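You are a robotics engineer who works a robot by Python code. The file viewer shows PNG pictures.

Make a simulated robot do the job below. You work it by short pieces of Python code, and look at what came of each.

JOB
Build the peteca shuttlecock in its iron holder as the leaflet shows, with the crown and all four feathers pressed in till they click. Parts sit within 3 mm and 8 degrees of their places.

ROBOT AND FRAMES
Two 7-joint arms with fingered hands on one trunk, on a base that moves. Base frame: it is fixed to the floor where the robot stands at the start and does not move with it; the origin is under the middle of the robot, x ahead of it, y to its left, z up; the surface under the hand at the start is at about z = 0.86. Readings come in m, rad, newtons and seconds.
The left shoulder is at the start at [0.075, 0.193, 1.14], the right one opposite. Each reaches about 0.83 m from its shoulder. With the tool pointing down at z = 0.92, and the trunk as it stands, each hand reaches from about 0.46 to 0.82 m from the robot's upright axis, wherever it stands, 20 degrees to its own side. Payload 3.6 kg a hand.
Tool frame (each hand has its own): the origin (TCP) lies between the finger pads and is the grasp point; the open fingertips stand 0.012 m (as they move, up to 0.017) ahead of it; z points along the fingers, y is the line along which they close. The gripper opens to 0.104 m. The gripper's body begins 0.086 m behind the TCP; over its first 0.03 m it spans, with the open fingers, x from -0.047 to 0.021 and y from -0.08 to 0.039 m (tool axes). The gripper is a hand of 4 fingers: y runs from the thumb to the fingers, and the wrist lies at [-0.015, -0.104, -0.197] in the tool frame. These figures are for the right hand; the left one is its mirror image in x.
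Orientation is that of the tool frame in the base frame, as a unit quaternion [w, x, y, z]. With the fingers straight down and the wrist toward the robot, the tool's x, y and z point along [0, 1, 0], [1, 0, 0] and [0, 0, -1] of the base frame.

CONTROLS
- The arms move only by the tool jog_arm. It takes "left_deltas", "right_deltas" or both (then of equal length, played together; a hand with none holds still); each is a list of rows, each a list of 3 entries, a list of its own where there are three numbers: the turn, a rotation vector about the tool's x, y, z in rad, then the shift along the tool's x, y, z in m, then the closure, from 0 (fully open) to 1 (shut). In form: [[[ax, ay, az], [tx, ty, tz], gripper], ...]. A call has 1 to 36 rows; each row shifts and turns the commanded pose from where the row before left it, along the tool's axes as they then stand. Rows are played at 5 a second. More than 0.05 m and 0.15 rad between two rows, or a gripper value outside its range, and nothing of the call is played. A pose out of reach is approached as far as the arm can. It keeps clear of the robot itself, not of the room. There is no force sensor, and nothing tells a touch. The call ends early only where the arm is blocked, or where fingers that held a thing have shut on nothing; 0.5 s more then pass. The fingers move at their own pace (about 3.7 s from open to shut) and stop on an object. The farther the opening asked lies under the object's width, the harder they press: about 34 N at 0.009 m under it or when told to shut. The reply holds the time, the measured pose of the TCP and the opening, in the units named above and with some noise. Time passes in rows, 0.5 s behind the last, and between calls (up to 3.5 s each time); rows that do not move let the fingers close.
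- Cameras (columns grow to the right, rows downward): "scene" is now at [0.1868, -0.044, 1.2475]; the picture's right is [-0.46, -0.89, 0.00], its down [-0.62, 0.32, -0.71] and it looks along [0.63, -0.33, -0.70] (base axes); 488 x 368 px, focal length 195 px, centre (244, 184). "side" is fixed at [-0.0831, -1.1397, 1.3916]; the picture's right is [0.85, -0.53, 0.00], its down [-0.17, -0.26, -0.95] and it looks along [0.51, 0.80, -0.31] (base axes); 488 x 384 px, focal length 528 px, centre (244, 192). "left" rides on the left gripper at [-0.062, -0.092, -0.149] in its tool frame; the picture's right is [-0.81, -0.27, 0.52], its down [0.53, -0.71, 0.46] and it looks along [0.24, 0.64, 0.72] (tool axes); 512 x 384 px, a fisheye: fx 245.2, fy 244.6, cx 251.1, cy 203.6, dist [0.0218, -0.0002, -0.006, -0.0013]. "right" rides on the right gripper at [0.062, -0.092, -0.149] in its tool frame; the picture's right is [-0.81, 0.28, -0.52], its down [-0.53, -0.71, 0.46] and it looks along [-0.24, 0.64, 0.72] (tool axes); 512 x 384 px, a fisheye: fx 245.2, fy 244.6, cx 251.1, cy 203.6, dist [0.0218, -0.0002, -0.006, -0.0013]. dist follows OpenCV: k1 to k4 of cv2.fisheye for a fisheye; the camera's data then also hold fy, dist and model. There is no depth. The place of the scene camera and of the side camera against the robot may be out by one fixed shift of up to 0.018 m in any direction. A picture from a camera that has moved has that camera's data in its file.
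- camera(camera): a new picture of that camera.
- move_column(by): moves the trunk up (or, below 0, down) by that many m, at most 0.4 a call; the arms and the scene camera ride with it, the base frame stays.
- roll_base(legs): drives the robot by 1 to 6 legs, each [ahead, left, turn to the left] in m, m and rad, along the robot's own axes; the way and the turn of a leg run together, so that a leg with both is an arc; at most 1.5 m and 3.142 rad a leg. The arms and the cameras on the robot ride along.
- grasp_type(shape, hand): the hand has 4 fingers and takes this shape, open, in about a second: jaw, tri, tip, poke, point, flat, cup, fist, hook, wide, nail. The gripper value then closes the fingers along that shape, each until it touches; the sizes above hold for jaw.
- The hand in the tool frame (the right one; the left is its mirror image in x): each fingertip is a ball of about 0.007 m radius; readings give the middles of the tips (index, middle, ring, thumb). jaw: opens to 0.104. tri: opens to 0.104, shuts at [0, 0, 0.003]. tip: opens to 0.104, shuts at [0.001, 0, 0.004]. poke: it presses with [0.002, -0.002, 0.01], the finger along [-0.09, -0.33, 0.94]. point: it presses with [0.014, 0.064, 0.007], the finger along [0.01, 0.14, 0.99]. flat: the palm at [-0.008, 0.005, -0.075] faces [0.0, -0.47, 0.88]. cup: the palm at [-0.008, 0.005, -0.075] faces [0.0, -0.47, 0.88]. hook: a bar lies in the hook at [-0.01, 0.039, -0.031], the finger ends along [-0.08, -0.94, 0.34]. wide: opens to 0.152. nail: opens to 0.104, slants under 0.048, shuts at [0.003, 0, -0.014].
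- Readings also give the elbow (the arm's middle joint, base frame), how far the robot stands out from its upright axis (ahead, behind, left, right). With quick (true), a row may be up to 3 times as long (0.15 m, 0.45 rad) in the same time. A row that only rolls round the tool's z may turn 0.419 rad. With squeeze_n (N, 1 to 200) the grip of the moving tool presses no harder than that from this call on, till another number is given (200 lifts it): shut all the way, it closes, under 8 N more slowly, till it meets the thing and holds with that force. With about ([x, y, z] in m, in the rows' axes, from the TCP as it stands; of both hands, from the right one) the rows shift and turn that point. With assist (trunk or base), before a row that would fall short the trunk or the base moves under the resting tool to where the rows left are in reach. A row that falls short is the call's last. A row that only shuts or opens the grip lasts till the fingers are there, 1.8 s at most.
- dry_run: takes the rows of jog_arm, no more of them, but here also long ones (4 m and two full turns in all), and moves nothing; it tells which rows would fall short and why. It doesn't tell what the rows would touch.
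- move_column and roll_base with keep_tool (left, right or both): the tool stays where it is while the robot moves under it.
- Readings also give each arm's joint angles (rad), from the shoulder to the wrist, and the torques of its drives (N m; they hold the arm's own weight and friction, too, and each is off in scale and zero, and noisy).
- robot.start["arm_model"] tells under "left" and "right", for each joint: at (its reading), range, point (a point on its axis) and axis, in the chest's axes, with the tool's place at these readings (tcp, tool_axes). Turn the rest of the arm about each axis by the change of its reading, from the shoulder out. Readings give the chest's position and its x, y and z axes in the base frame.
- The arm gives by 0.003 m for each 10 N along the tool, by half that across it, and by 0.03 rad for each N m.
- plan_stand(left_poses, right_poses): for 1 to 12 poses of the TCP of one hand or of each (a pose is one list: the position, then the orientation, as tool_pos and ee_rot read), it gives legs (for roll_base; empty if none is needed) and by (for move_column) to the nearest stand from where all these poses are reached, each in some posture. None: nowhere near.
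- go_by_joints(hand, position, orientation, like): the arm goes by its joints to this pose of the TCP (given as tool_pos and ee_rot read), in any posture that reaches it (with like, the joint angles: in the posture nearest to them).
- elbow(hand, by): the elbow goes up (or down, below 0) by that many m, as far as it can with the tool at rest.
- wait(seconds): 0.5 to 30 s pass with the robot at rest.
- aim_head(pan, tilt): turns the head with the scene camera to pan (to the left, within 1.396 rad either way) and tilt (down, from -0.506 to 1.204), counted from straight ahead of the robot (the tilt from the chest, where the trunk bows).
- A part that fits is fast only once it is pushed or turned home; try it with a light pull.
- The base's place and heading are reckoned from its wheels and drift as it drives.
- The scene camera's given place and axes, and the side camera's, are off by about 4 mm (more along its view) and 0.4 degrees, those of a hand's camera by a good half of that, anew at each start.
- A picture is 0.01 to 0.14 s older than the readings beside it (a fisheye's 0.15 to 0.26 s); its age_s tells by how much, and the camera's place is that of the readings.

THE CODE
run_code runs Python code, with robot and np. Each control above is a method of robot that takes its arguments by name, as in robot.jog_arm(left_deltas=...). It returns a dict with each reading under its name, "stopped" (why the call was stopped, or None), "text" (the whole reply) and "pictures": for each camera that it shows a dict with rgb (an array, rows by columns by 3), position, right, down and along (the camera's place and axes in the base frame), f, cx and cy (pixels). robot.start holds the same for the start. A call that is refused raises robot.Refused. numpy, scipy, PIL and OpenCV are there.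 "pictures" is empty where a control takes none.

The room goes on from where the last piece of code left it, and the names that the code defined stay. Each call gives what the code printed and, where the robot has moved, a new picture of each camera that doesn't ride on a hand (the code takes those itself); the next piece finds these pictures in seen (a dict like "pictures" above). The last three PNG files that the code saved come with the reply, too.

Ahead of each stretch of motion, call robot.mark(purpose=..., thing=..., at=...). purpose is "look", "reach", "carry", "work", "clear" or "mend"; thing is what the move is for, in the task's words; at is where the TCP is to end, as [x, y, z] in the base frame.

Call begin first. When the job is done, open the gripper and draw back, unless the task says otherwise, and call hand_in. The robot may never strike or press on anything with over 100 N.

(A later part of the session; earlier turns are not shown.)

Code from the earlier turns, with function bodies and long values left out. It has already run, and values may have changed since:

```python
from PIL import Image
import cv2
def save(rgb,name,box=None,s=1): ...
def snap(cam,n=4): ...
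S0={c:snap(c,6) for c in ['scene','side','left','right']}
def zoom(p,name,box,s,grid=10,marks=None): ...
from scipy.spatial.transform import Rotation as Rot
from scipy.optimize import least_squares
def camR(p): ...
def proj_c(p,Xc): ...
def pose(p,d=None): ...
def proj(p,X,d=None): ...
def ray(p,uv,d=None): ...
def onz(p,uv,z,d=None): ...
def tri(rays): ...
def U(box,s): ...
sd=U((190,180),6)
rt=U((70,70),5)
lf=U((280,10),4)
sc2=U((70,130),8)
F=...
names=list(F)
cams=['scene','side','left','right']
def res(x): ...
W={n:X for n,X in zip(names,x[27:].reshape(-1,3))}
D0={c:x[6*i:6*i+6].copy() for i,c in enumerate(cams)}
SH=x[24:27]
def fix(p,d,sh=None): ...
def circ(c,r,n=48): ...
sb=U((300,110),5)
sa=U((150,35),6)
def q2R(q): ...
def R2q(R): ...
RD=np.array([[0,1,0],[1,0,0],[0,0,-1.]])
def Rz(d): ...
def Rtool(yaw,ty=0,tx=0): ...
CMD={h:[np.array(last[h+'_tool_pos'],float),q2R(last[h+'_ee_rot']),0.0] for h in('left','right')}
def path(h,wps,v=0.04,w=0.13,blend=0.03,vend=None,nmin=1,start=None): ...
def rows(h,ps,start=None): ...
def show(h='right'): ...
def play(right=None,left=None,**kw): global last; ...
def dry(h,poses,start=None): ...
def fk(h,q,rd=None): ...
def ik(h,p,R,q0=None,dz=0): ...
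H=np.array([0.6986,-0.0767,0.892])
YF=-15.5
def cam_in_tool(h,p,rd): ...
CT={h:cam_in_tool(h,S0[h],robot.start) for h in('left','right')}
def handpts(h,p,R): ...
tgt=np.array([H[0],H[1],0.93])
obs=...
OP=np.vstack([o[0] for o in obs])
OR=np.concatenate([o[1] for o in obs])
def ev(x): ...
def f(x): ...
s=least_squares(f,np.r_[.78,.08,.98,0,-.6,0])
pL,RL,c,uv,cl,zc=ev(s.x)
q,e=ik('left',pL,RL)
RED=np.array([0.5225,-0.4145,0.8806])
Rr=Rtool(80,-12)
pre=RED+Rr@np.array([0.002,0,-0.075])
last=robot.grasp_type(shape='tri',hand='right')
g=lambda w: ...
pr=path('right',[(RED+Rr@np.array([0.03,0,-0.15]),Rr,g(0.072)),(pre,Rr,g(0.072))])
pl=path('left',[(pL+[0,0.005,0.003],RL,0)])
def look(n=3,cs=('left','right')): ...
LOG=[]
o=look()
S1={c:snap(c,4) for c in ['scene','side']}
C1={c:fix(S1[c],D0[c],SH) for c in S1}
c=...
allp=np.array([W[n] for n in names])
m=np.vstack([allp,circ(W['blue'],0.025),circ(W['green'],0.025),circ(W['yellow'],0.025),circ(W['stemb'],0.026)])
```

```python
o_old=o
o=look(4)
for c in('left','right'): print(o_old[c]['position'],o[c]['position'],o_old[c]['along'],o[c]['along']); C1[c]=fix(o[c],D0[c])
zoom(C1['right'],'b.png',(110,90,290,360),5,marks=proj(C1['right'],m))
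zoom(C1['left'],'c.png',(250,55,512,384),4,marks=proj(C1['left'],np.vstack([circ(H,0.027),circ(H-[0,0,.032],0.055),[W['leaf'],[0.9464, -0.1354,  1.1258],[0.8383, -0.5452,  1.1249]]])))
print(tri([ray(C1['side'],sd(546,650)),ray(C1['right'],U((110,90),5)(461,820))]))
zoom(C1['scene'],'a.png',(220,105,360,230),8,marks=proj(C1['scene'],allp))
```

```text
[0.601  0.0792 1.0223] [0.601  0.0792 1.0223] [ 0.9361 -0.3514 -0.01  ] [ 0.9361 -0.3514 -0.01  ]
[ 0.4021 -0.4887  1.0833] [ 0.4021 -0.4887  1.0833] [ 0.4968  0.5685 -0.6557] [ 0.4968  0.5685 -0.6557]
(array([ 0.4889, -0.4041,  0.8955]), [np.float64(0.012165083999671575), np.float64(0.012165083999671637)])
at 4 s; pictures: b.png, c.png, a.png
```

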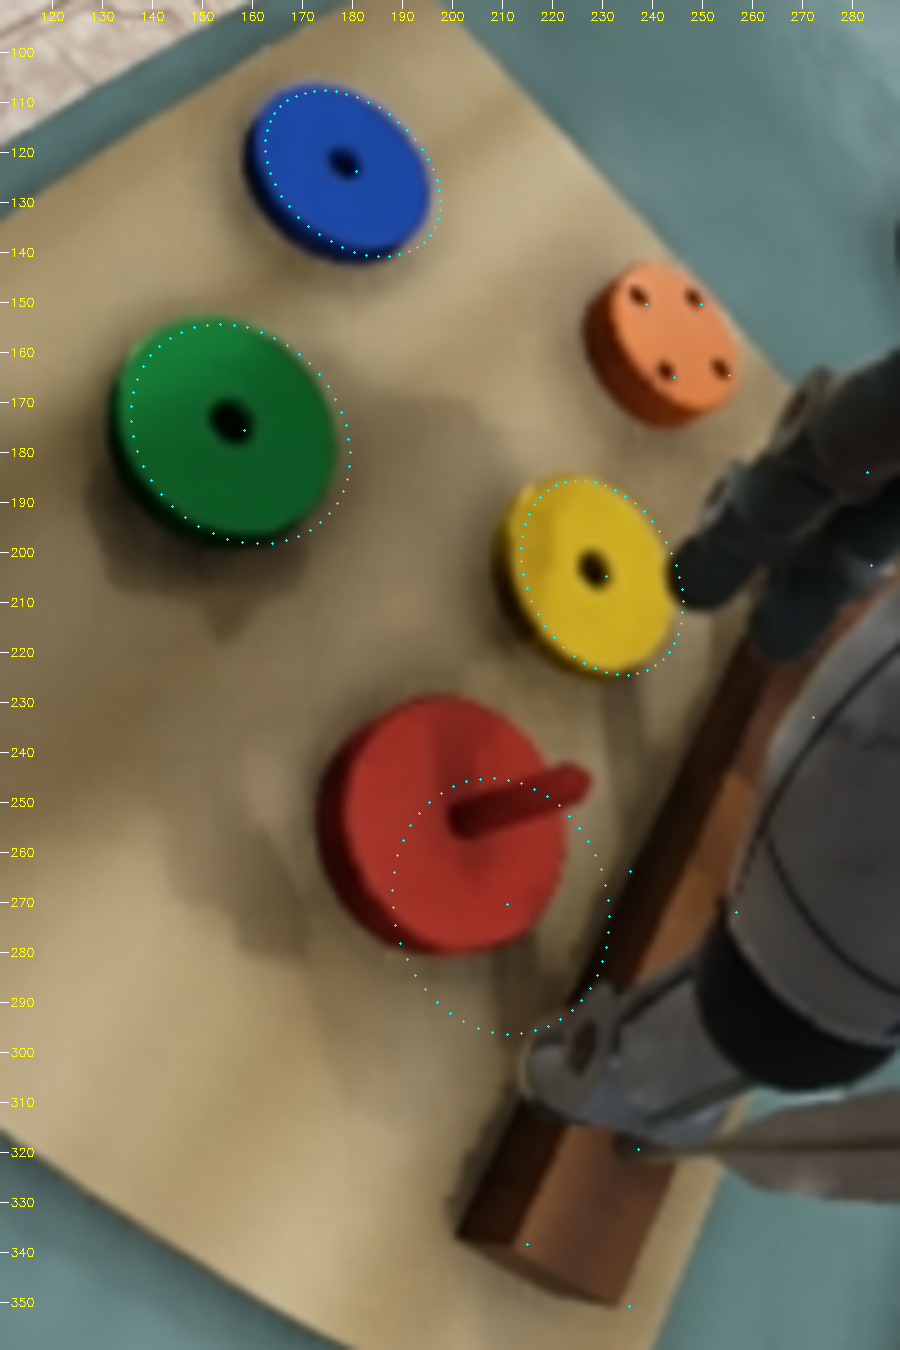

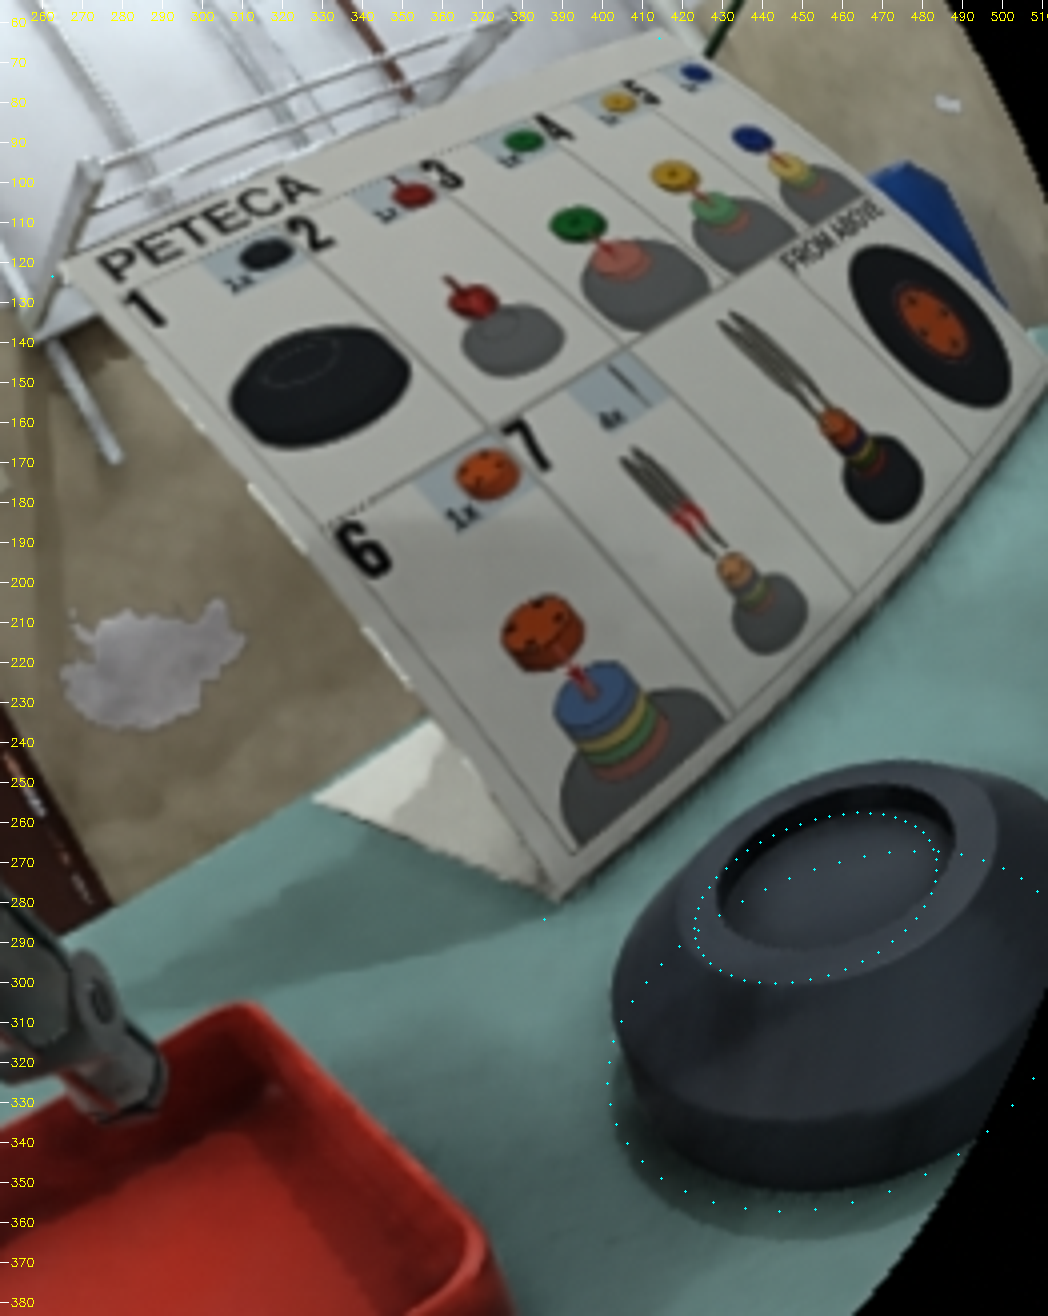

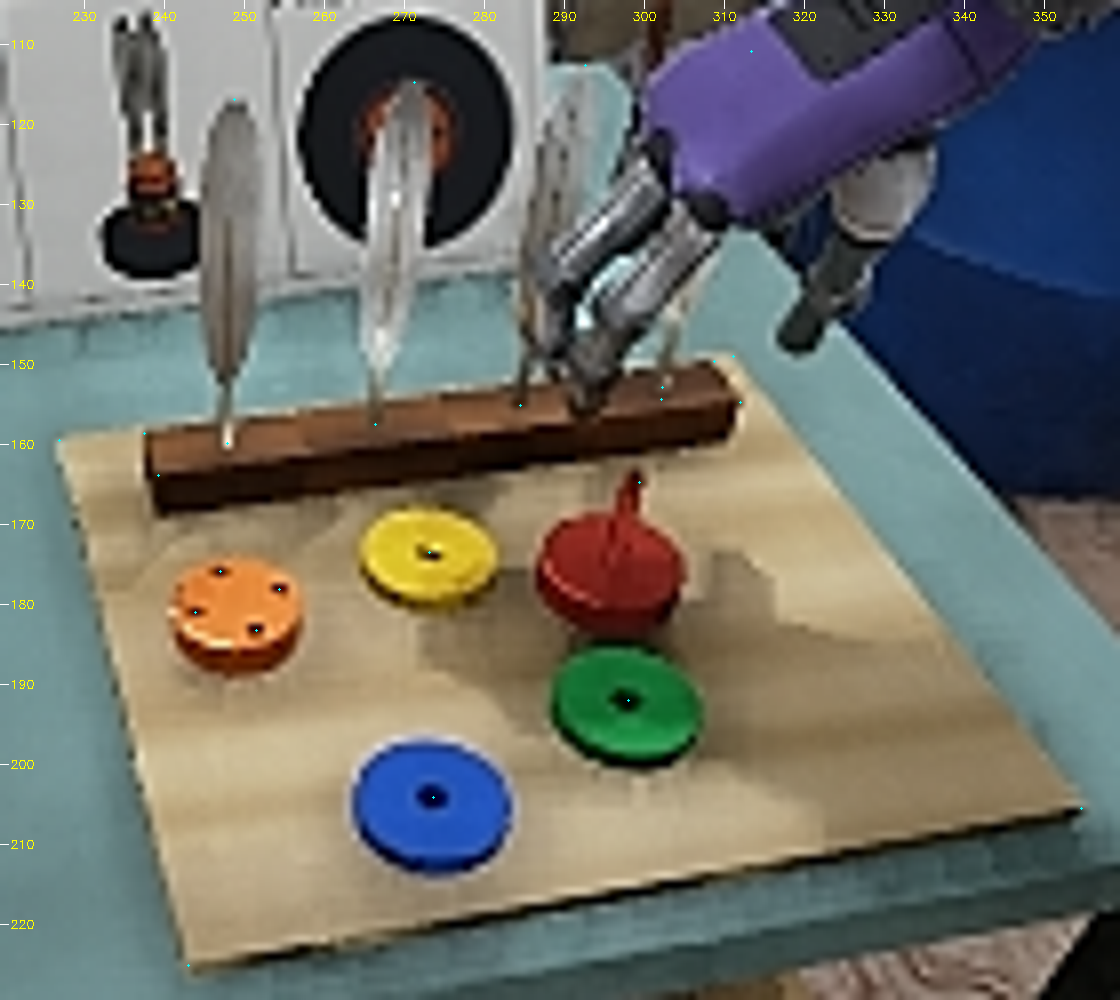

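```python
last=robot.wait(seconds=1.0); show(); show('left')
o=look(4,('left','right','side','scene'))
for c in('left','right'): print(o_old[c]['position'],o[c]['position'],o_old[c]['along'],o[c]['along']); C1[c]=fix(o[c],D0[c])
for c in('side','scene'): C1[c]=fix(o[c],D0[c],SH)
zoom(C1['right'],'b.png',(110,90,290,360),5,marks=proj(C1['right'],m))
zoom(C1['left'],'c.png',(250,55,512,384),4,marks=proj(C1['left'],np.vstack([circ(H,0.027),circ(H-[0,0,.032],0.055),[W['leaf'],[0.9464, -0.1354,  1.1258],[0.8383, -0.5452,  1.1249]]])))
zoom(C1['side'],'a.png',(190,180,380,345),6,marks=proj(C1['side'],allp))
```

```text
right t 5.4 stop None pos [ 0.5073 -0.4135  0.9531] err mm [ 2.1 -2.  -0.4] rot err deg [-0.06 -0.45 -0.06] w 0.0738
  tips [[0.0092, 0.0425, 0.0046], [-0.0095, 0.0433, 0.0041], [-0.0241, -0.0065, -0.0551], [-0.0005, -0.0433, 0.0026]] 
  q [-0.26   1.939  0.497  1.368  2.587 -1.107 -1.742] tau [ 8.59  9.66  6.67 -2.15  0.51  0.04  0.04]
left t 5.4 stop None pos [0.7775 0.0302 0.9886] err mm [ 0.9  0.4 -0.4] rot err deg [0.06 0.27 0.07] w 0.1036
  tips [[-0.0058, 0.0577, 0.0029], [0.0113, 0.0587, 0.0035], [0.0276, 0.0601, 0.0001], [-0.0004, -0.0581, 0.0013]] 
  q [ 1.841  0.471 -1.438  1.08   1.068  0.023  0.379] tau [15.17  0.48  9.35  2.28  0.05  0.75  0.13]
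[0.601  0.0792 1.0223] [0.6012 0.0792 1.0223] [ 0.9361 -0.3514 -0.01  ] [ 0.936  -0.3517 -0.0098]
[ 0.4021 -0.4887  1.0833] [ 0.4016 -0.4884  1.0835] [ 0.4968  0.5685 -0.6557] [ 0.4984  0.5675 -0.6553]
at 5 s; pictures: scene, side, b.png, c.png, a.png
```

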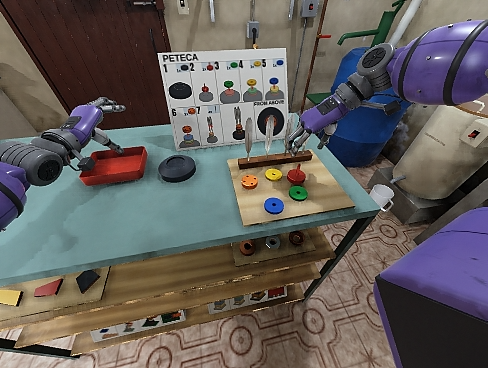

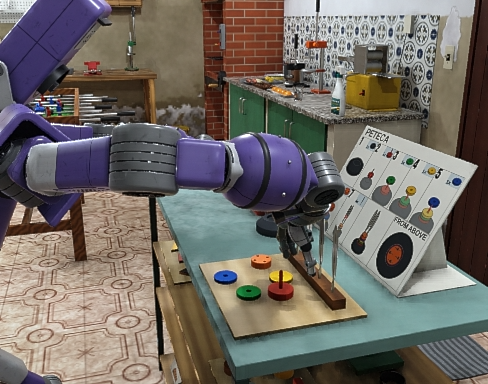

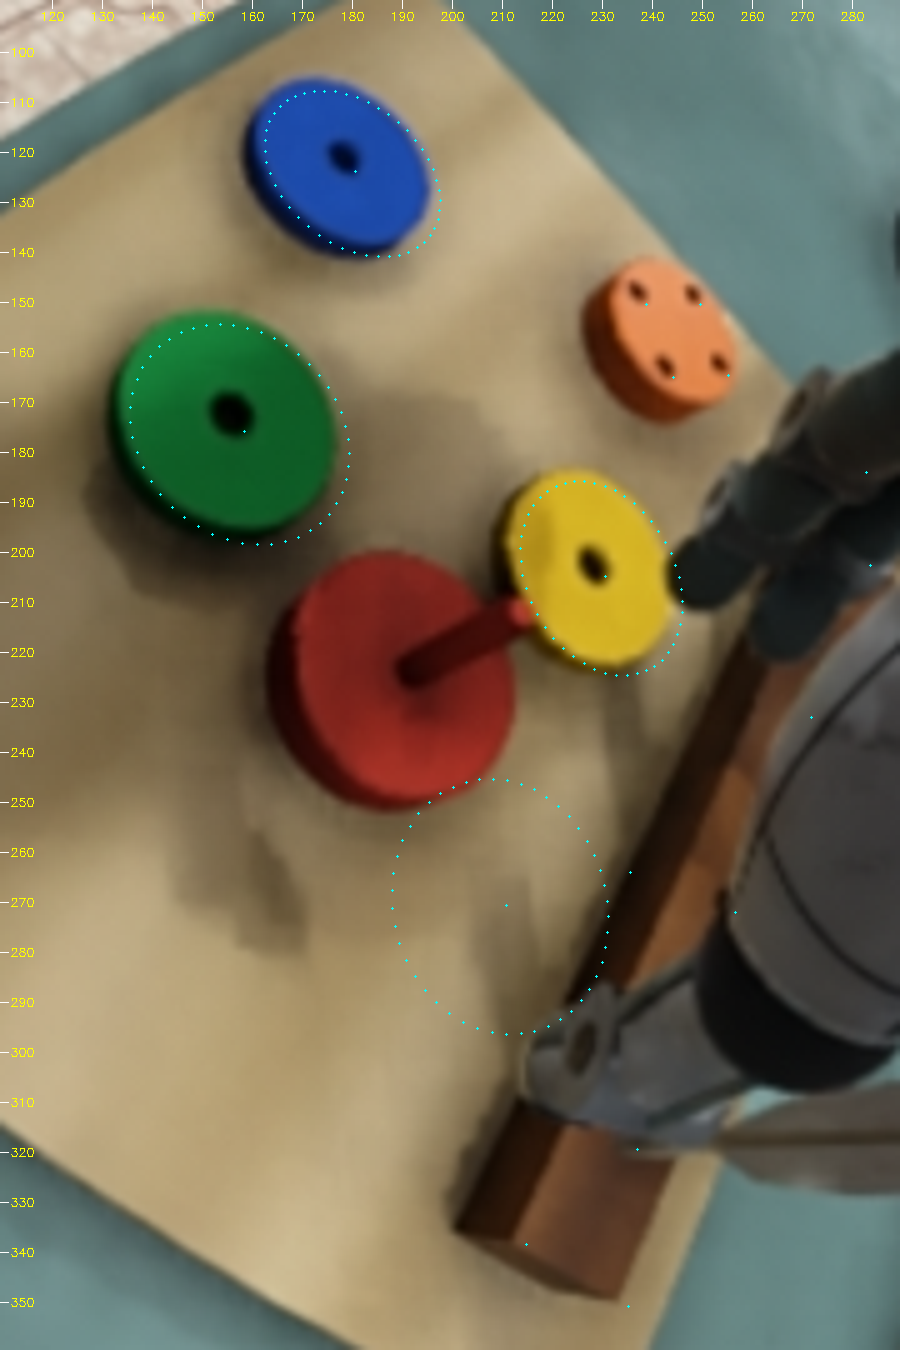

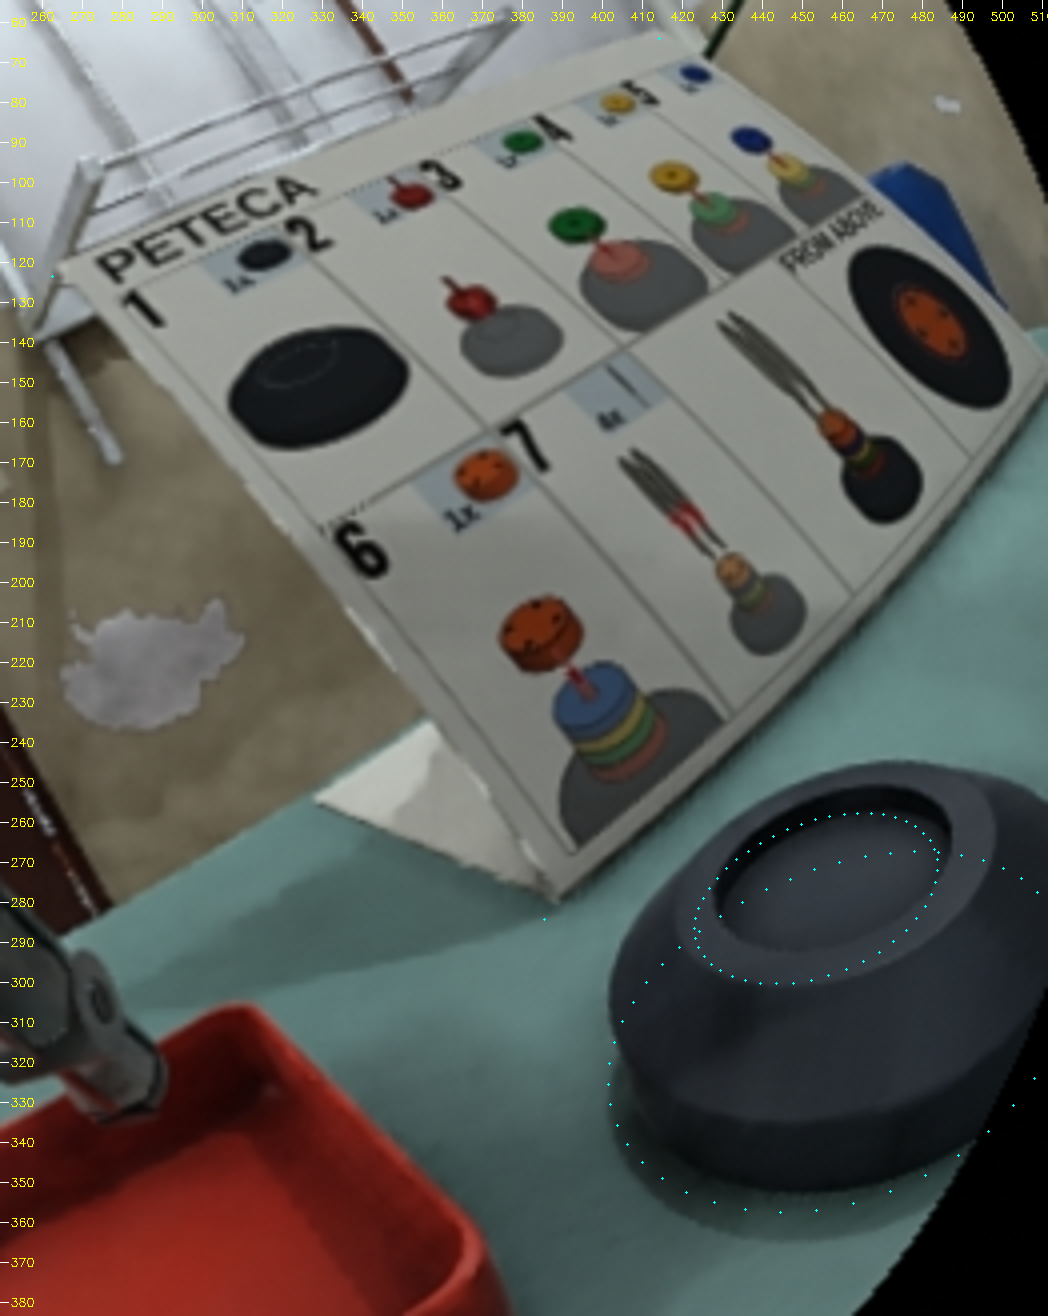

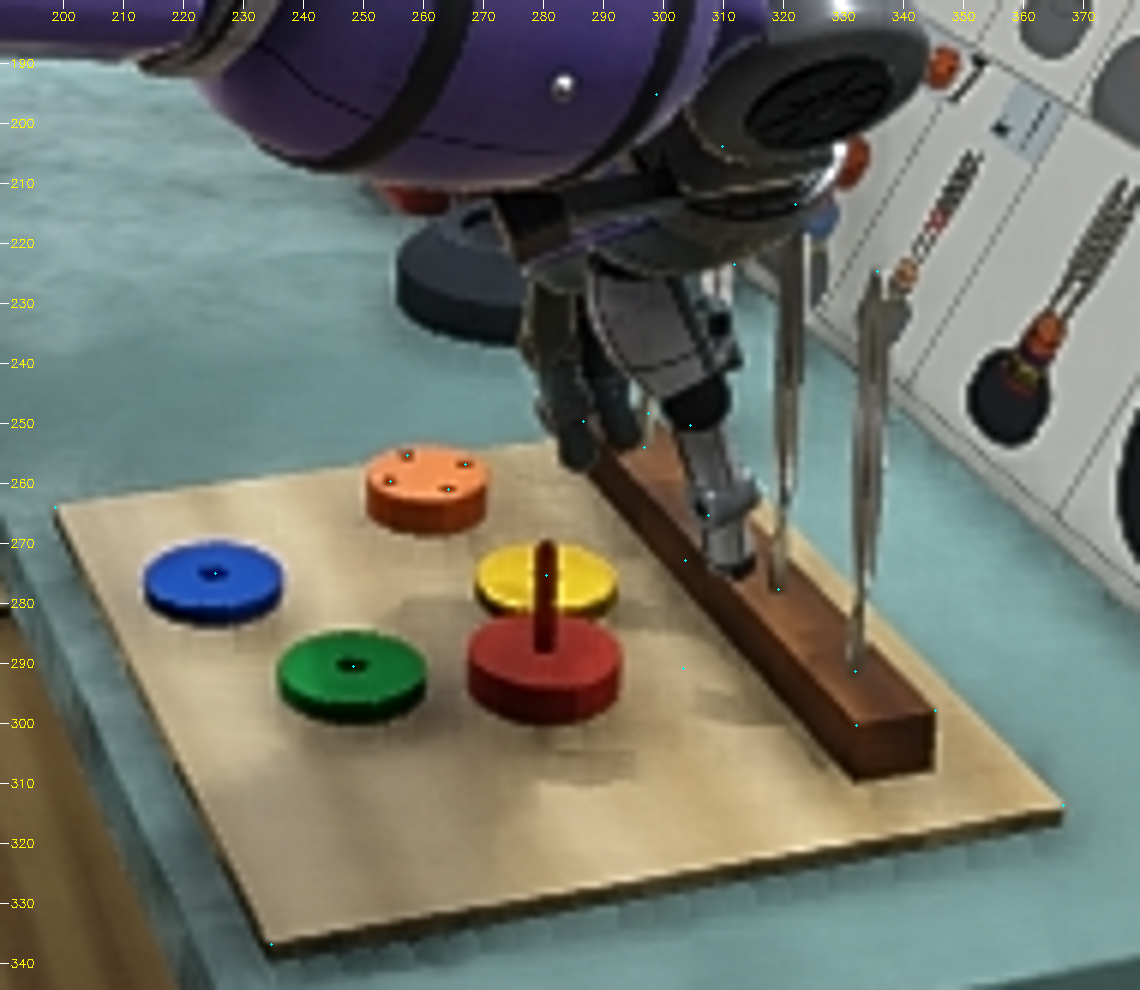

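```python
V={'scene':S0['scene'],'side':S0['side'],'left':S0['left'],'right':S0['right'],'left1':o['left'],'right1':o['right']}
r1=U((110,90),5); l1=U((250,55),4)
for n,uv in dict(blue=r1(344,157),green=r1(232,413),yellow=r1(594,565),h4=r1(637,291),h1=r1(693,294),h2=r1(719,364),h3=r1(666,366)).items(): F[n]['right1']=uv
F['leaf']['left1']=l1(557,902)
F['TL']=dict(scene=sa(45,108),side=sb(335,75),left1=l1(57,262))
F['TR']=dict(scene=sa(815,76),side=sb(890,280))
F['red2']=dict(side=sd(546,649),right1=r1(412,670))
for k in ['r1','r2','r3','r4']: F.pop(k,None)
def kind(v): return v.rstrip('0123456789')
def BA(sv=(0.001,0.003),verbose=True):
    global W,CV,MT
    vs=list(V); ns=list(F); hv=[v for v in vs if kind(v) in('left','right')]
    def unpack(x):
        M={c:x[6*i:6*i+6] for i,c in enumerate(cams)}; sh=x[24:27]; E={v:x[27+6*i:33+6*i] for i,v in enumerate(hv)}
        C={v:fix(V[v],M[kind(v)]+E.get(v,0),sh if v not in hv else None) for v in vs}
        return M,sh,E,C,x[27+6*len(hv):].reshape(-1,3)
    idx={v:[i for i,n in enumerate(ns) if v in F[n]] for v in vs}; uvs={v:np.array([F[ns[i]][v] for i in idx[v]]) for v in vs}
    def res(x):
        M,sh,E,C,X=unpack(x); r=[]
        for v in vs: r.append(((proj(C[v],X[idx[v]])-uvs[v])/0.25).ravel())
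        for c in cams:
            k=1 if c in('scene','side') else 0.6
            r+=[M[c][:3]/(np.array([.003,.003,.006])*k),M[c][3:]/(0.005*k)]
        r.append(sh/0.01)
        for v in hv: r+=[E[v][:3]/sv[0],E[v][3:]/sv[1]]
        return np.concatenate(r)
    x0=np.concatenate([np.zeros(27+6*len(hv))]+[tri([ray(V[c],uv) for c,uv in F[n].items()])[0] for n in ns])
    s=least_squares(res,x0,loss='soft_l1',x_scale=0.002); M,sh,E,C,X=unpack(s.x)
    W=dict(zip(ns,X)); CV=C; MT=M
    if verbose:
        for c in cams: print(c,(M[c][:3]*1000).round(1),np.degrees(M[c][3:]).round(2))
        print('sh',sh,'cost',s.cost)
        for v in vs: print(v,(E[v][:3]*1000).round(1) if v in E else '',np.degrees(E[v][3:]).round(2) if v in E else '','rms',np.sqrt(np.mean((proj(C[v],X[idx[v]])-uvs[v])**2)).round(2),len(idx[v]))
BA()
def leafrect(p,res=0.001):
    O=W['TL'];ex=W['TR']-O;Lx=np.linalg.norm(ex);ex/=Lx;ey=W['leaf']-O;ey-=ex*(ex@ey);Ly=np.linalg.norm(ey);ey/=Ly
    a,b=np.meshgrid(np.arange(0,0.425,res),np.arange(0,0.305,res)); X=O+a[...,None]*ex+b[...,None]*ey
    uv=proj(p,X.reshape(-1,3)).reshape(*a.shape,2).astype(np.float32)
    return cv2.remap(p['rgb'],uv[...,0],uv[...,1],cv2.INTER_CUBIC),uv
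LR={v:leafrect(CV[v]) for v in ['scene','side','left','right','left1']}
ims=[LR[v][0] for v in LR]+[LR['left1'][0]*0]
Image.fromarray(np.vstack([np.hstack(ims[:3]),np.hstack(ims[3:])])).save('a.png')
```

```text
scene [ 0.9 -0.9 -6.8] [ 0.03  0.18 -0.19]
side [0.4 0.6 6. ] [-0.13  0.1  -0.18]
left [1.2 3.8 1.1] [0.03 0.02 0.02]
right [ 1.6  0.4 -2. ] [-0.11 -0.05  0.07]
sh [ 0.0017 -0.0022  0.0065] cost 31.735250913858057
scene   rms 0.19 23
side   rms 0.1 25
left [ 0.7  0.2 -0.2] [ 0.07  0.07 -0.03] rms 0.11 13
right [ 0.2  0.1 -0.6] [-0.19 -0.09  0.11] rms 0.22 19
left1 [-0.3  0.3  0.3] [-0.03 -0.04  0.05] rms 0.02 2
right1 [0.2 0.1 0.4] [ 0.03  0.04 -0.03] rms 0.1 8
at 5 s; pictures: a.png
```

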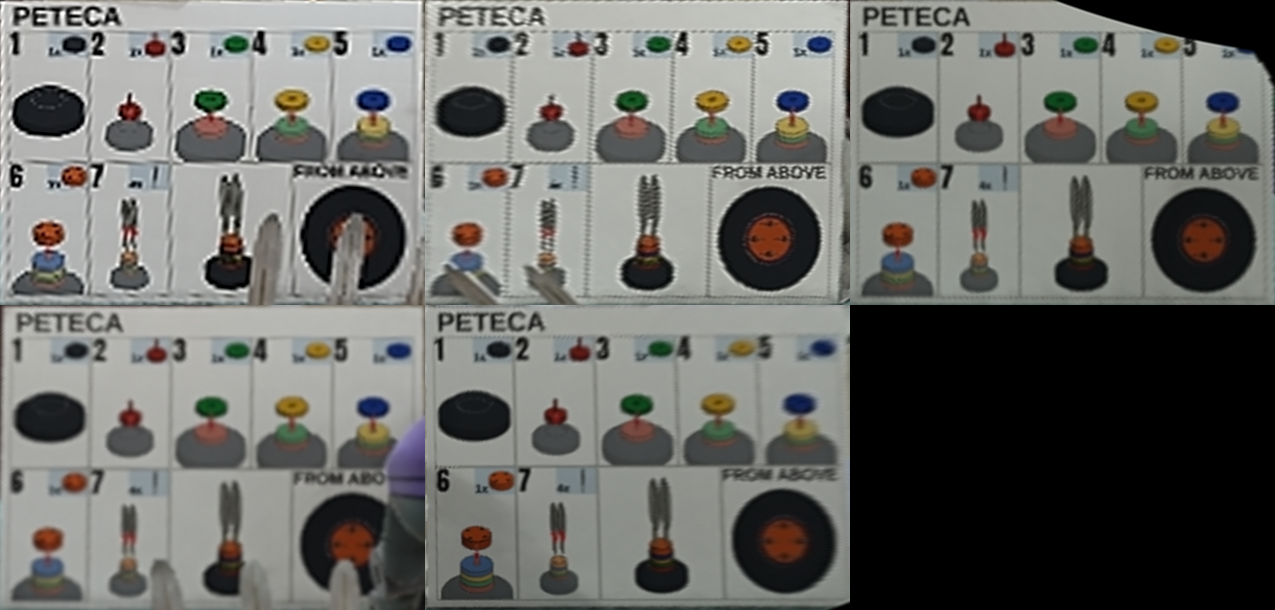

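```python
LP={'a':(48,112,40,32),'b':(80,46,28,16),'c':(162,47,28,16),'d':(242,45,28,16),'e':(322,47,26,14),'f':(129,125,28,32),'g':(211,110,28,26),'h':(292,110,28,26),'i':(372,110,26,26),'j':(80,177,28,16),'k':(47,236,22,18),'l':(230,215,20,45),'m':(353,238,56,56),'n':(65,17,56,13)}
skip={('scene','m'),('right','m'),('right','i'),('left','e')}
def gray(im): return cv2.GaussianBlur(cv2.cvtColor(im,cv2.COLOR_RGB2GRAY).astype(np.float32),(0,0),1.5)
def match(ref,im,x,y,a,b,S=6):
    P=12; ref=cv2.copyMakeBorder(ref,P,P,P,P,cv2.BORDER_REPLICATE); im=cv2.copyMakeBorder(im,P,P,P,P,cv2.BORDER_REPLICATE); x+=P;y+=P
    R=cv2.matchTemplate(im[y-b-S:y+b+S+1,x-a-S:x+a+S+1],ref[y-b:y+b+1,x-a:x+a+1],cv2.TM_CCOEFF_NORMED)
    j,i=np.unravel_index(R.argmax(),R.shape)
    if min(i,j)==0 or max(i,j)==2*S: return None
    sx=(R[j,i-1]-R[j,i+1])/(2*(R[j,i-1]-2*R[j,i]+R[j,i+1])); sy=(R[j-1,i]-R[j+1,i])/(2*(R[j-1,i]-2*R[j,i]+R[j+1,i]))
    return i-S+sx,j-S+sy,R.max()
from scipy.ndimage import map_coordinates
LREF=gray(LR['left1'][0])
def leafobs(p,thr=0.88):
    im,uv=leafrect(p); gi=gray(im); out={}
    for k,(x_,y_,a,b) in LP.items():
        mm=match(LREF,gi,x_,y_,a,b)
        if mm and mm[2]>thr: out['L'+k]=tuple(float(map_coordinates(uv[...,c],[[y_+mm[1]],[x_+mm[0]]],order=1)[0]) for c in(0,1))
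    return out
for v in LR:
    ob=leafobs(CV[v])
    for k,uv in ob.items():
        if (v,k[1]) not in skip: F.setdefault(k,{})[v]=uv
BA()
for n in W:
    if n[0]!='L': print(n,W[n])
# edge based circle fitting
def edges(p,X,Xout,S=3.0,pol=None,thr=3):
    uv=proj(p,X); n=proj(p,Xout)-uv
    t=np.gradient(uv,axis=0); t/=np.linalg.norm(t,axis=1)[:,None]; nn=np.stack([-t[:,1],t[:,0]],1); nn*=np.sign((nn*n).sum(1))[:,None]
    s=np.arange(-S-1,S+1.01,0.1); pts=uv[:,None]+s[None,:,None]*nn[:,None]
    im=p['rgb'].astype(float)
    pr=np.stack([map_coordinates(im[...,c],[pts[...,1],pts[...,0]],order=3) for c in range(3)],-1)
    d=pr[:,10:]-pr[:,:-10]; sc_=s[5:-5]
    gm=np.linalg.norm(d,axis=2) if pol is None else d@np.array(pol,float)
    j=gm.argmax(1); ok=(gm.max(1)>thr)&(j>0)&(j<len(sc_)-1)
    return uv+sc_[j][:,None]*nn,nn,ok
def arc(c,r,a0,a1,n=40):
    a=np.radians(np.linspace(a0,a1,n)); return np.array(c)+r*np.stack([np.cos(a),np.sin(a),0*a],1)
l1b=U((380,230),8)
hc=tri([ray(CV['left'],lf(213,770)),ray(CV['right'],rt(304,101)),ray(CV['side'],sd(522,223)),ray(CV['scene'],sc2(843,254))]);print(hc)
H=hc[0]
zoom(CV['left1'],'c.png',(380,230,512,360),8,marks=proj(CV['left1'],np.vstack([circ(H,0.027),circ(H,0.036),circ(H-[0,0,.007],0.027),circ(H-[0,0,.032],0.055)])))
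```

```text
scene [ 1.3 -0.7 -5.7] [-0.1   0.13 -0.26]
side [0.5 0.2 9. ] [-0.2   0.06 -0.09]
left [0.8 3.2 1.6] [0.08 0.16 0.04]
right [ 1.9  0.8 -2. ] [-0.03 -0.01 -0.  ]
sh [ 0.0026 -0.0036  0.0085] cost 41.42452012258841
scene   rms 0.16 36
side   rms 0.09 33
left [ 1.   0.1 -0.2] [ 0.07  0.08 -0.05] rms 0.12 26
right [ 0.1  0.3 -0.5] [-0.07 -0.06  0.01] rms 0.21 31
left1 [-0.5  0.4  0.4] [0.01 0.05 0.1 ] rms 0.05 16
right1 [ 0.3 -0.1  0.3] [ 0.03  0.05 -0.01] rms 0.09 8
blue [ 0.4298 -0.2624  0.8757]
green [ 0.4355 -0.3446  0.8762]
yellow [ 0.5286 -0.3264  0.8761]
h1 [ 0.533  -0.2306  0.8835]
h2 [ 0.5474 -0.2481  0.8835]
h3 [ 0.53   -0.2625  0.8835]
h4 [ 0.5155 -0.2451  0.8834]
f1 [ 0.6057 -0.2821  0.8896]
f2 [ 0.5896 -0.3397  0.8898]
f3 [ 0.5735 -0.3981  0.8901]
f4 [ 0.5576 -0.4556  0.8907]
f1t [ 0.6057 -0.2811  1.0295]
f2t [ 0.5887 -0.3398  1.0302]
f3t [ 0.5728 -0.3974  1.0305]
f4t [ 0.5566 -0.4553  1.0303]
stem [ 0.5189 -0.4144  0.9233]
stemb [ 0.5194 -0.415   0.8837]
bA [ 0.4157 -0.1674  0.866 ]
bB [ 0.6653 -0.2362  0.8666]
bC [ 0.5847 -0.5243  0.8675]
bD [ 0.3366 -0.454   0.8654]
leaf [ 0.7996 -0.0999  0.861 ]
TL [ 0.939  -0.1381  1.1265]
TR [ 0.8325 -0.5445  1.1254]
red2 [ 0.4894 -0.3791  0.8829]
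(array([ 0.6934, -0.0793,  0.8949]), [np.float64(0.0006607064078141249), np.float64(0.0005968089591847557), np.float64(0.0008957368460730439), np.float64(0.0005355583248221675)])
at 5 s; pictures: c.png
```

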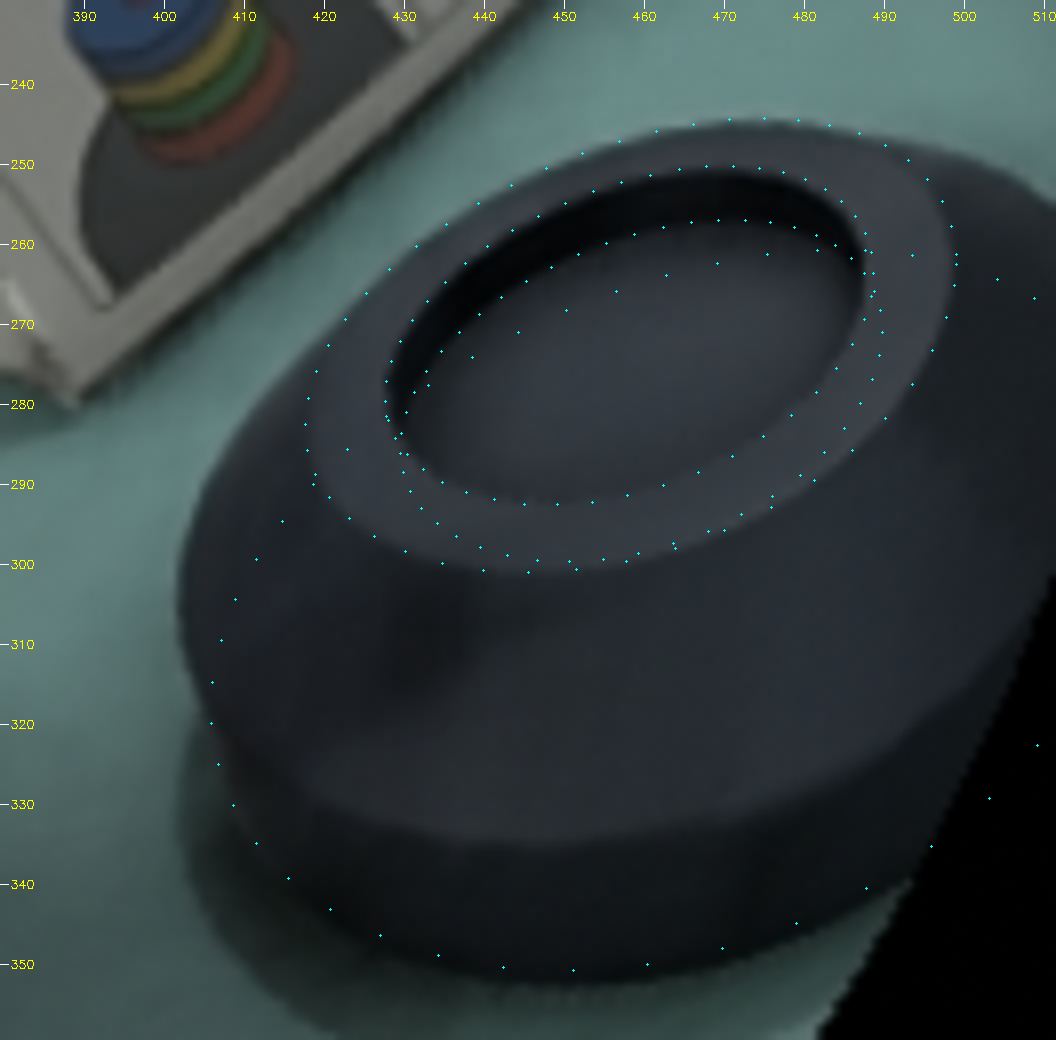

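```python
def meas(h='right'): return np.array(last[h+'_tool_pos'],float),q2R(last[h+'_ee_rot'])
def sync(h='right'): CMD[h][0],CMD[h][1]=meas(h)
def cal(o): return {c:fix(o[c],MT[c]) for c in('left','right') if c in o}
def tips(h='right'):
    p,R=meas(h); return np.array(last[h+'_fingertips'])@R.T+p
def ball(p,c,r=0.007,n=24):
    v=c-p['position'];v/=np.linalg.norm(v);a=np.cross(v,[0,0,1.]);a/=np.linalg.norm(a);b=np.cross(v,a);t=np.linspace(0,2*np.pi,n,endpoint=False)
    return c+r*(np.cos(t)[:,None]*a+np.sin(t)[:,None]*b)
def sidecam(n=3):
    q=dict(CV['side']); q['rgb']=snap('side',n)['rgb']; return q
def around(p,X,name,half=50,s=8,marks=None,gain=1):
    u=proj(p,X)[0].round().astype(int); box=(u[0]-half,u[1]-half,u[0]+half,u[1]+half)
    rgb=(255*(p['rgb']/255.)**(1/gain)).astype(np.uint8)
    return zoom(rgb,name,box,s,marks=None if marks is None else proj(p,marks))
sync(); sync('left')
RED=np.array([0.4890,-0.3794,0.8835])
Rg=Rtool(97,0,-1.5)
tg=RED+[0,0,0.001]+Rz(97)@[-0.0007,0,0]
robot.mark(purpose='reach',thing='red base',at=tg.tolist())
play(right=path('right',[(tg+[0,0,0.05],Rg,g(0.066)),(tg,Rg,g(0.066))],v=0.02,blend=0.015,vend=0.004))
o=look(); c=cal(o); sdv=sidecam()
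A=around(c['right'],RED,None,70,6,np.vstack([ball(c['right'],t) for t in tips()]+[circ(RED,.026)]),1.4)
B=around(sdv,RED,None,35,12,np.vstack([ball(sdv,t) for t in tips()]+[circ(RED,.026)]),1.4)
Image.fromarray(np.hstack([A,B])).save('a.png')
```

```text
right t 7.4 stop None pos [ 0.4884 -0.3798  0.8839] err mm [-0.7  0.3 -0.6] rot err deg [-0.01  0.25  0.24] w 0.0649
  tips [[0.009, 0.0391, 0.0032], [-0.0082, 0.0397, 0.0036], [-0.0241, -0.0065, -0.0551], [-0.0004, -0.0398, 0.0022]] 
  q [-0.712  2.094  0.771  1.162  2.628 -1.36  -1.922] tau [10.47  4.03  5.84 -1.9   0.46 -0.16  0.08]
at 7 s; pictures: scene, side, a.png
```

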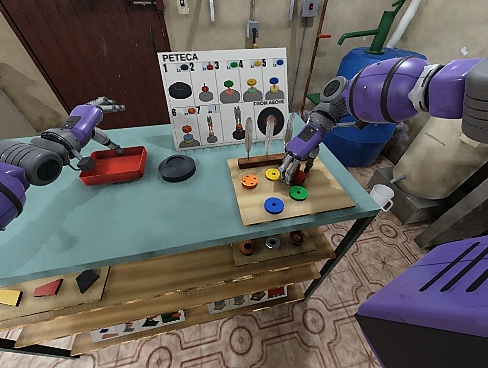

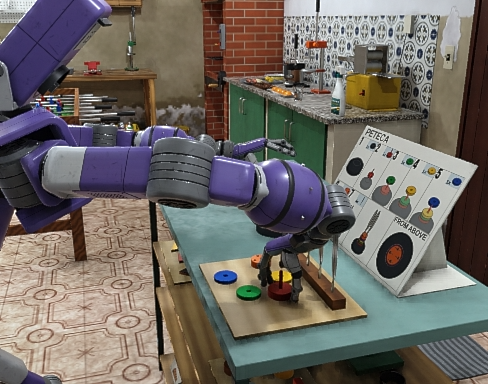

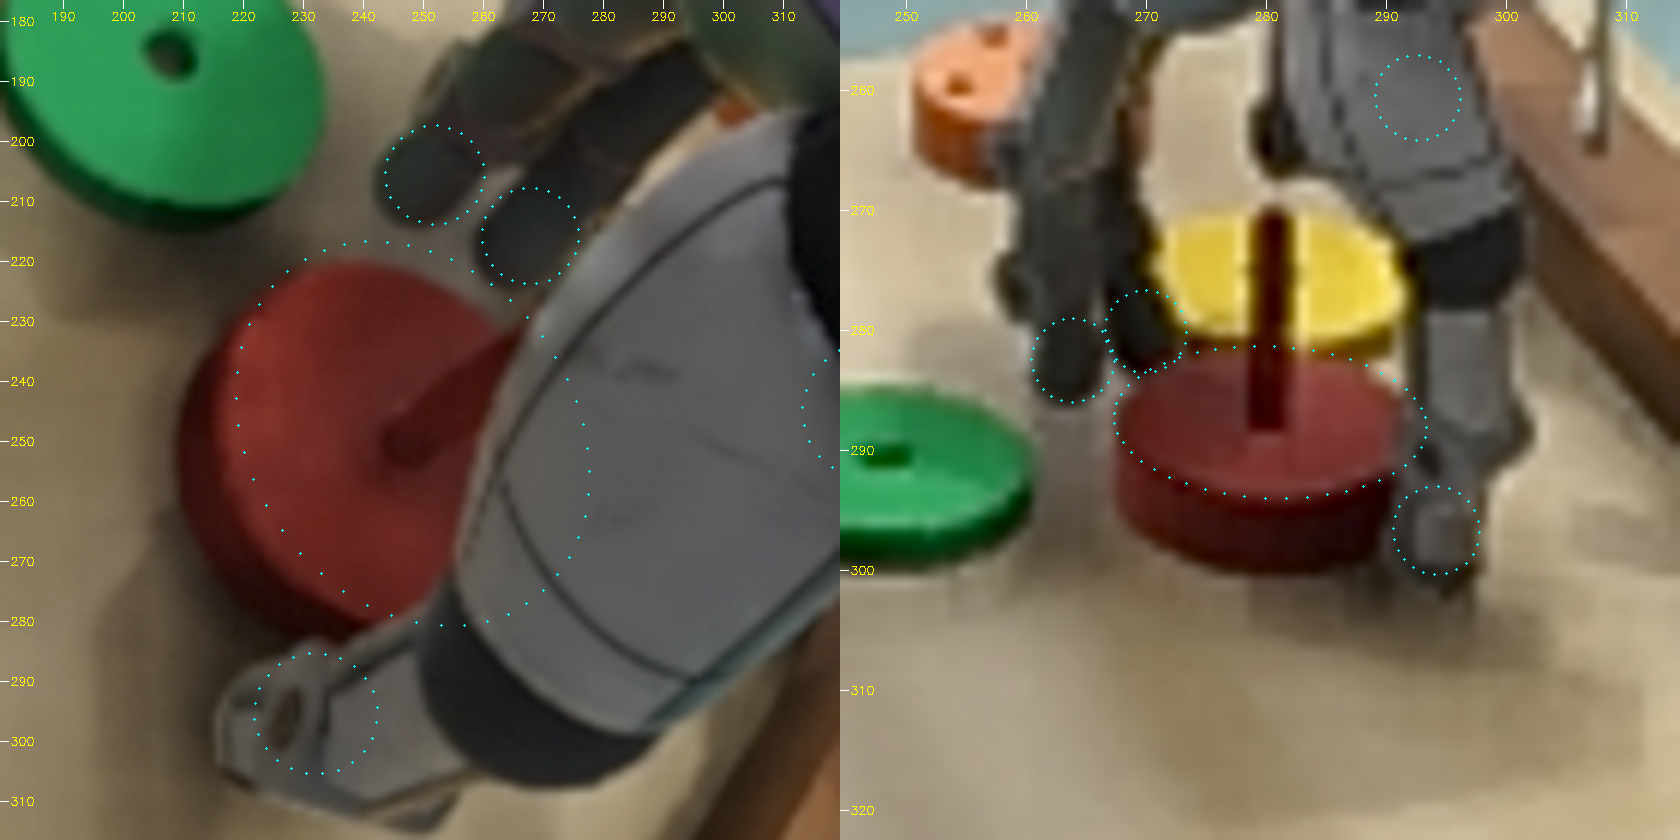

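```python
def grip(gv,n=2,**kw):
    p,R,_=CMD['right']; return play(right=[(p,R,gv)]*n,**kw)
grip(g(0.040),2,squeeze_n=10)
o=look(); c=cal(o); sdv=sidecam()
A=around(c['right'],RED,None,140,3,np.vstack([ball(c['right'],t) for t in tips()]+[circ(RED,.026),circ(W['green'],.025),circ(W['blue'],.025)]),1.4)
B=around(sdv,RED,None,35,12,np.vstack([ball(sdv,t) for t in tips()]+[circ(RED,.026)]),1.4)
Image.fromarray(np.hstack([A,B])).save('a.png')
```

```text
right t 8.8 stop None pos [ 0.4883 -0.3799  0.8841] err mm [-0.8  0.2 -0.4] rot err deg [0.11 0.25 0.35] w 0.0436
  tips [[0.009, 0.0286, 0.0044], [-0.0091, 0.0285, 0.0039], [-0.0247, -0.0072, -0.0608], [0.0003, -0.0293, 0.0022]] 
  q [-0.712  2.094  0.771  1.162  2.627 -1.36  -1.92 ] tau [10.09  4.15  5.92 -2.14  0.47 -0.22  0.05]
at 9 s; pictures: scene, side, a.png
```

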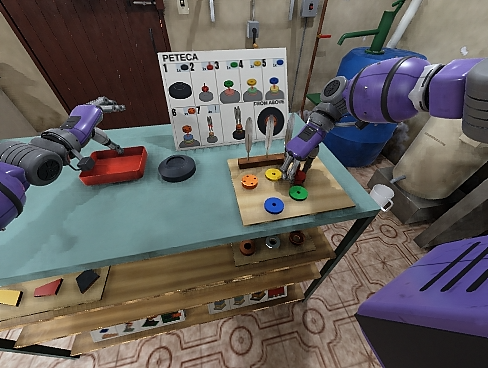

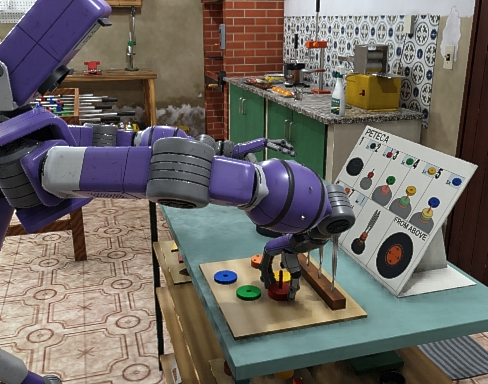

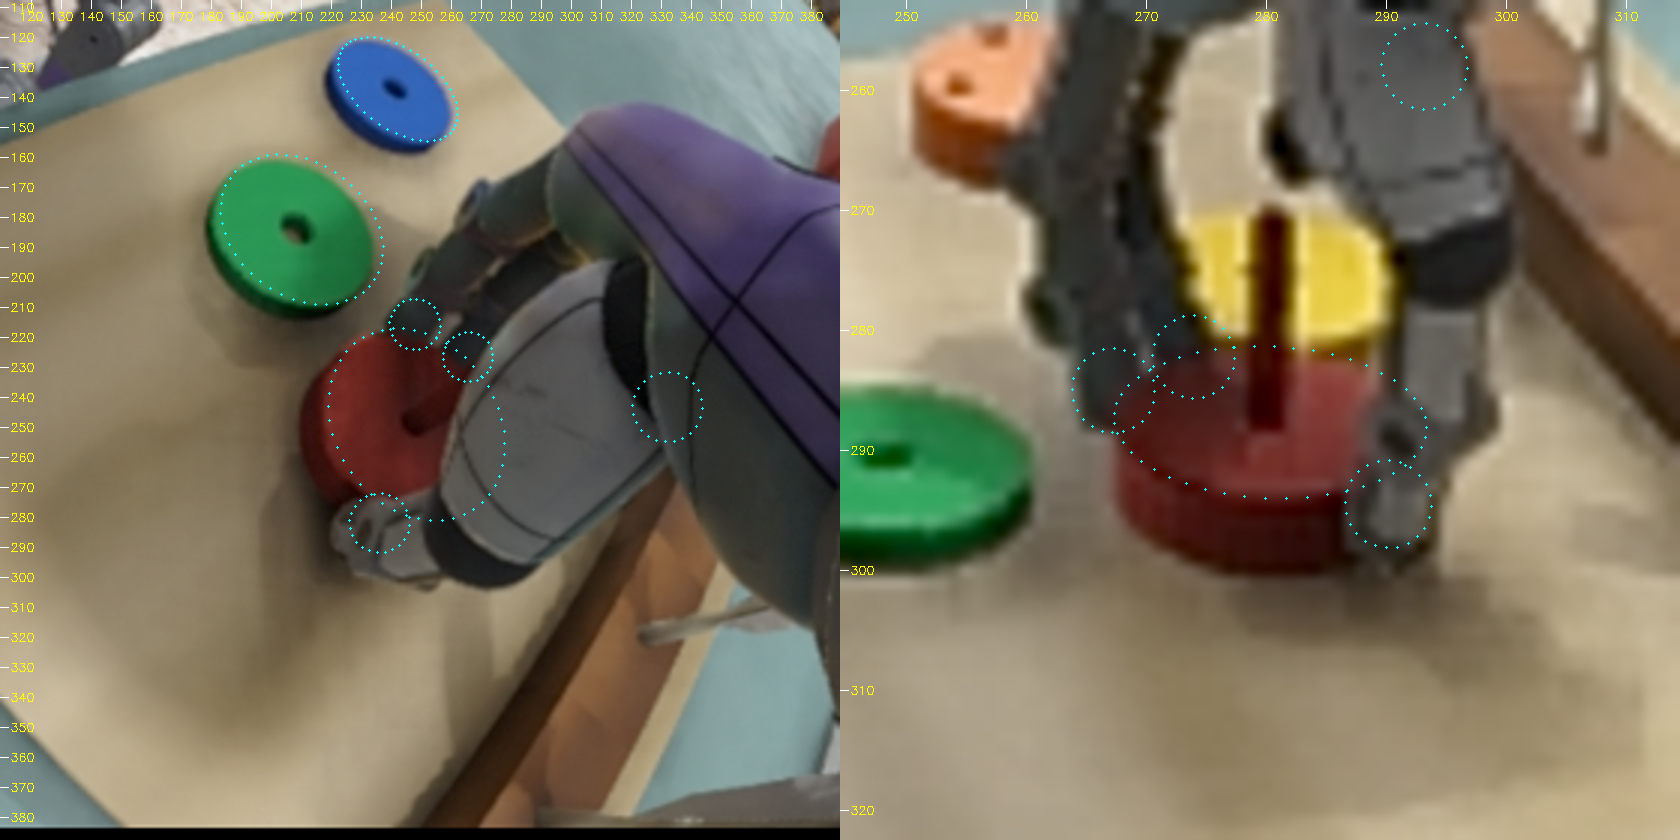

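```python
def blob(p,uv,r=5):
    # centroid of a dark spot
    im=p['rgb'].astype(float).max(2); u=np.array(uv,float)
    for _ in range(4):
        x0,y0=int(round(u[0])),int(round(u[1])); R=int(r+2)
        yy,xx=np.mgrid[y0-R:y0+R+1,x0-R:x0+R+1]; a=im[yy,xx]; d=np.hypot(xx-u[0],yy-u[1])
        bg=np.median(a[(d>r-.5)&(d<r+1)]); lo=a[d<r].min(); w=np.clip((bg-a)/(bg-lo)-0.25,0,0.5)*(d<r)
        u=np.array([(w*xx).sum(),(w*yy).sum()])/w.sum()
    return tuple(u)
from scipy.spatial import ConvexHull
def mask(p,col):
    a=p['rgb'].astype(float)+4; r,g_,b=a[...,0],a[...,1],a[...,2]
    return {'red':r-1.45*g_,'green':g_-1.05*r-0.0*b,'blue':b-1.1*g_,'yellow':(r+g_)/2-1.9*b,'orange':r-1.35*g_}[col]
def silh(p,top,r,h,n=72,ax=None):
    X=np.vstack([circ([0,0,0],r,n),circ([0,0,-h],r,n)])
    if ax is not None: X=Rot.from_rotvec([ax[0],ax[1],0]).apply(X)
    X=X+top; uv=proj(p,X); v=ConvexHull(uv).vertices; return X[v],v
zoom((255*(c['right']['rgb']/255.)**0.6).astype(np.uint8),'a.png',(170,110,300,310),6)
zoom((255*(sdv['rgb']/255.)**0.6).astype(np.uint8),'b.png',(250,255,310,310),16)
```

```text
at 9 s; pictures: a.png, b.png
```

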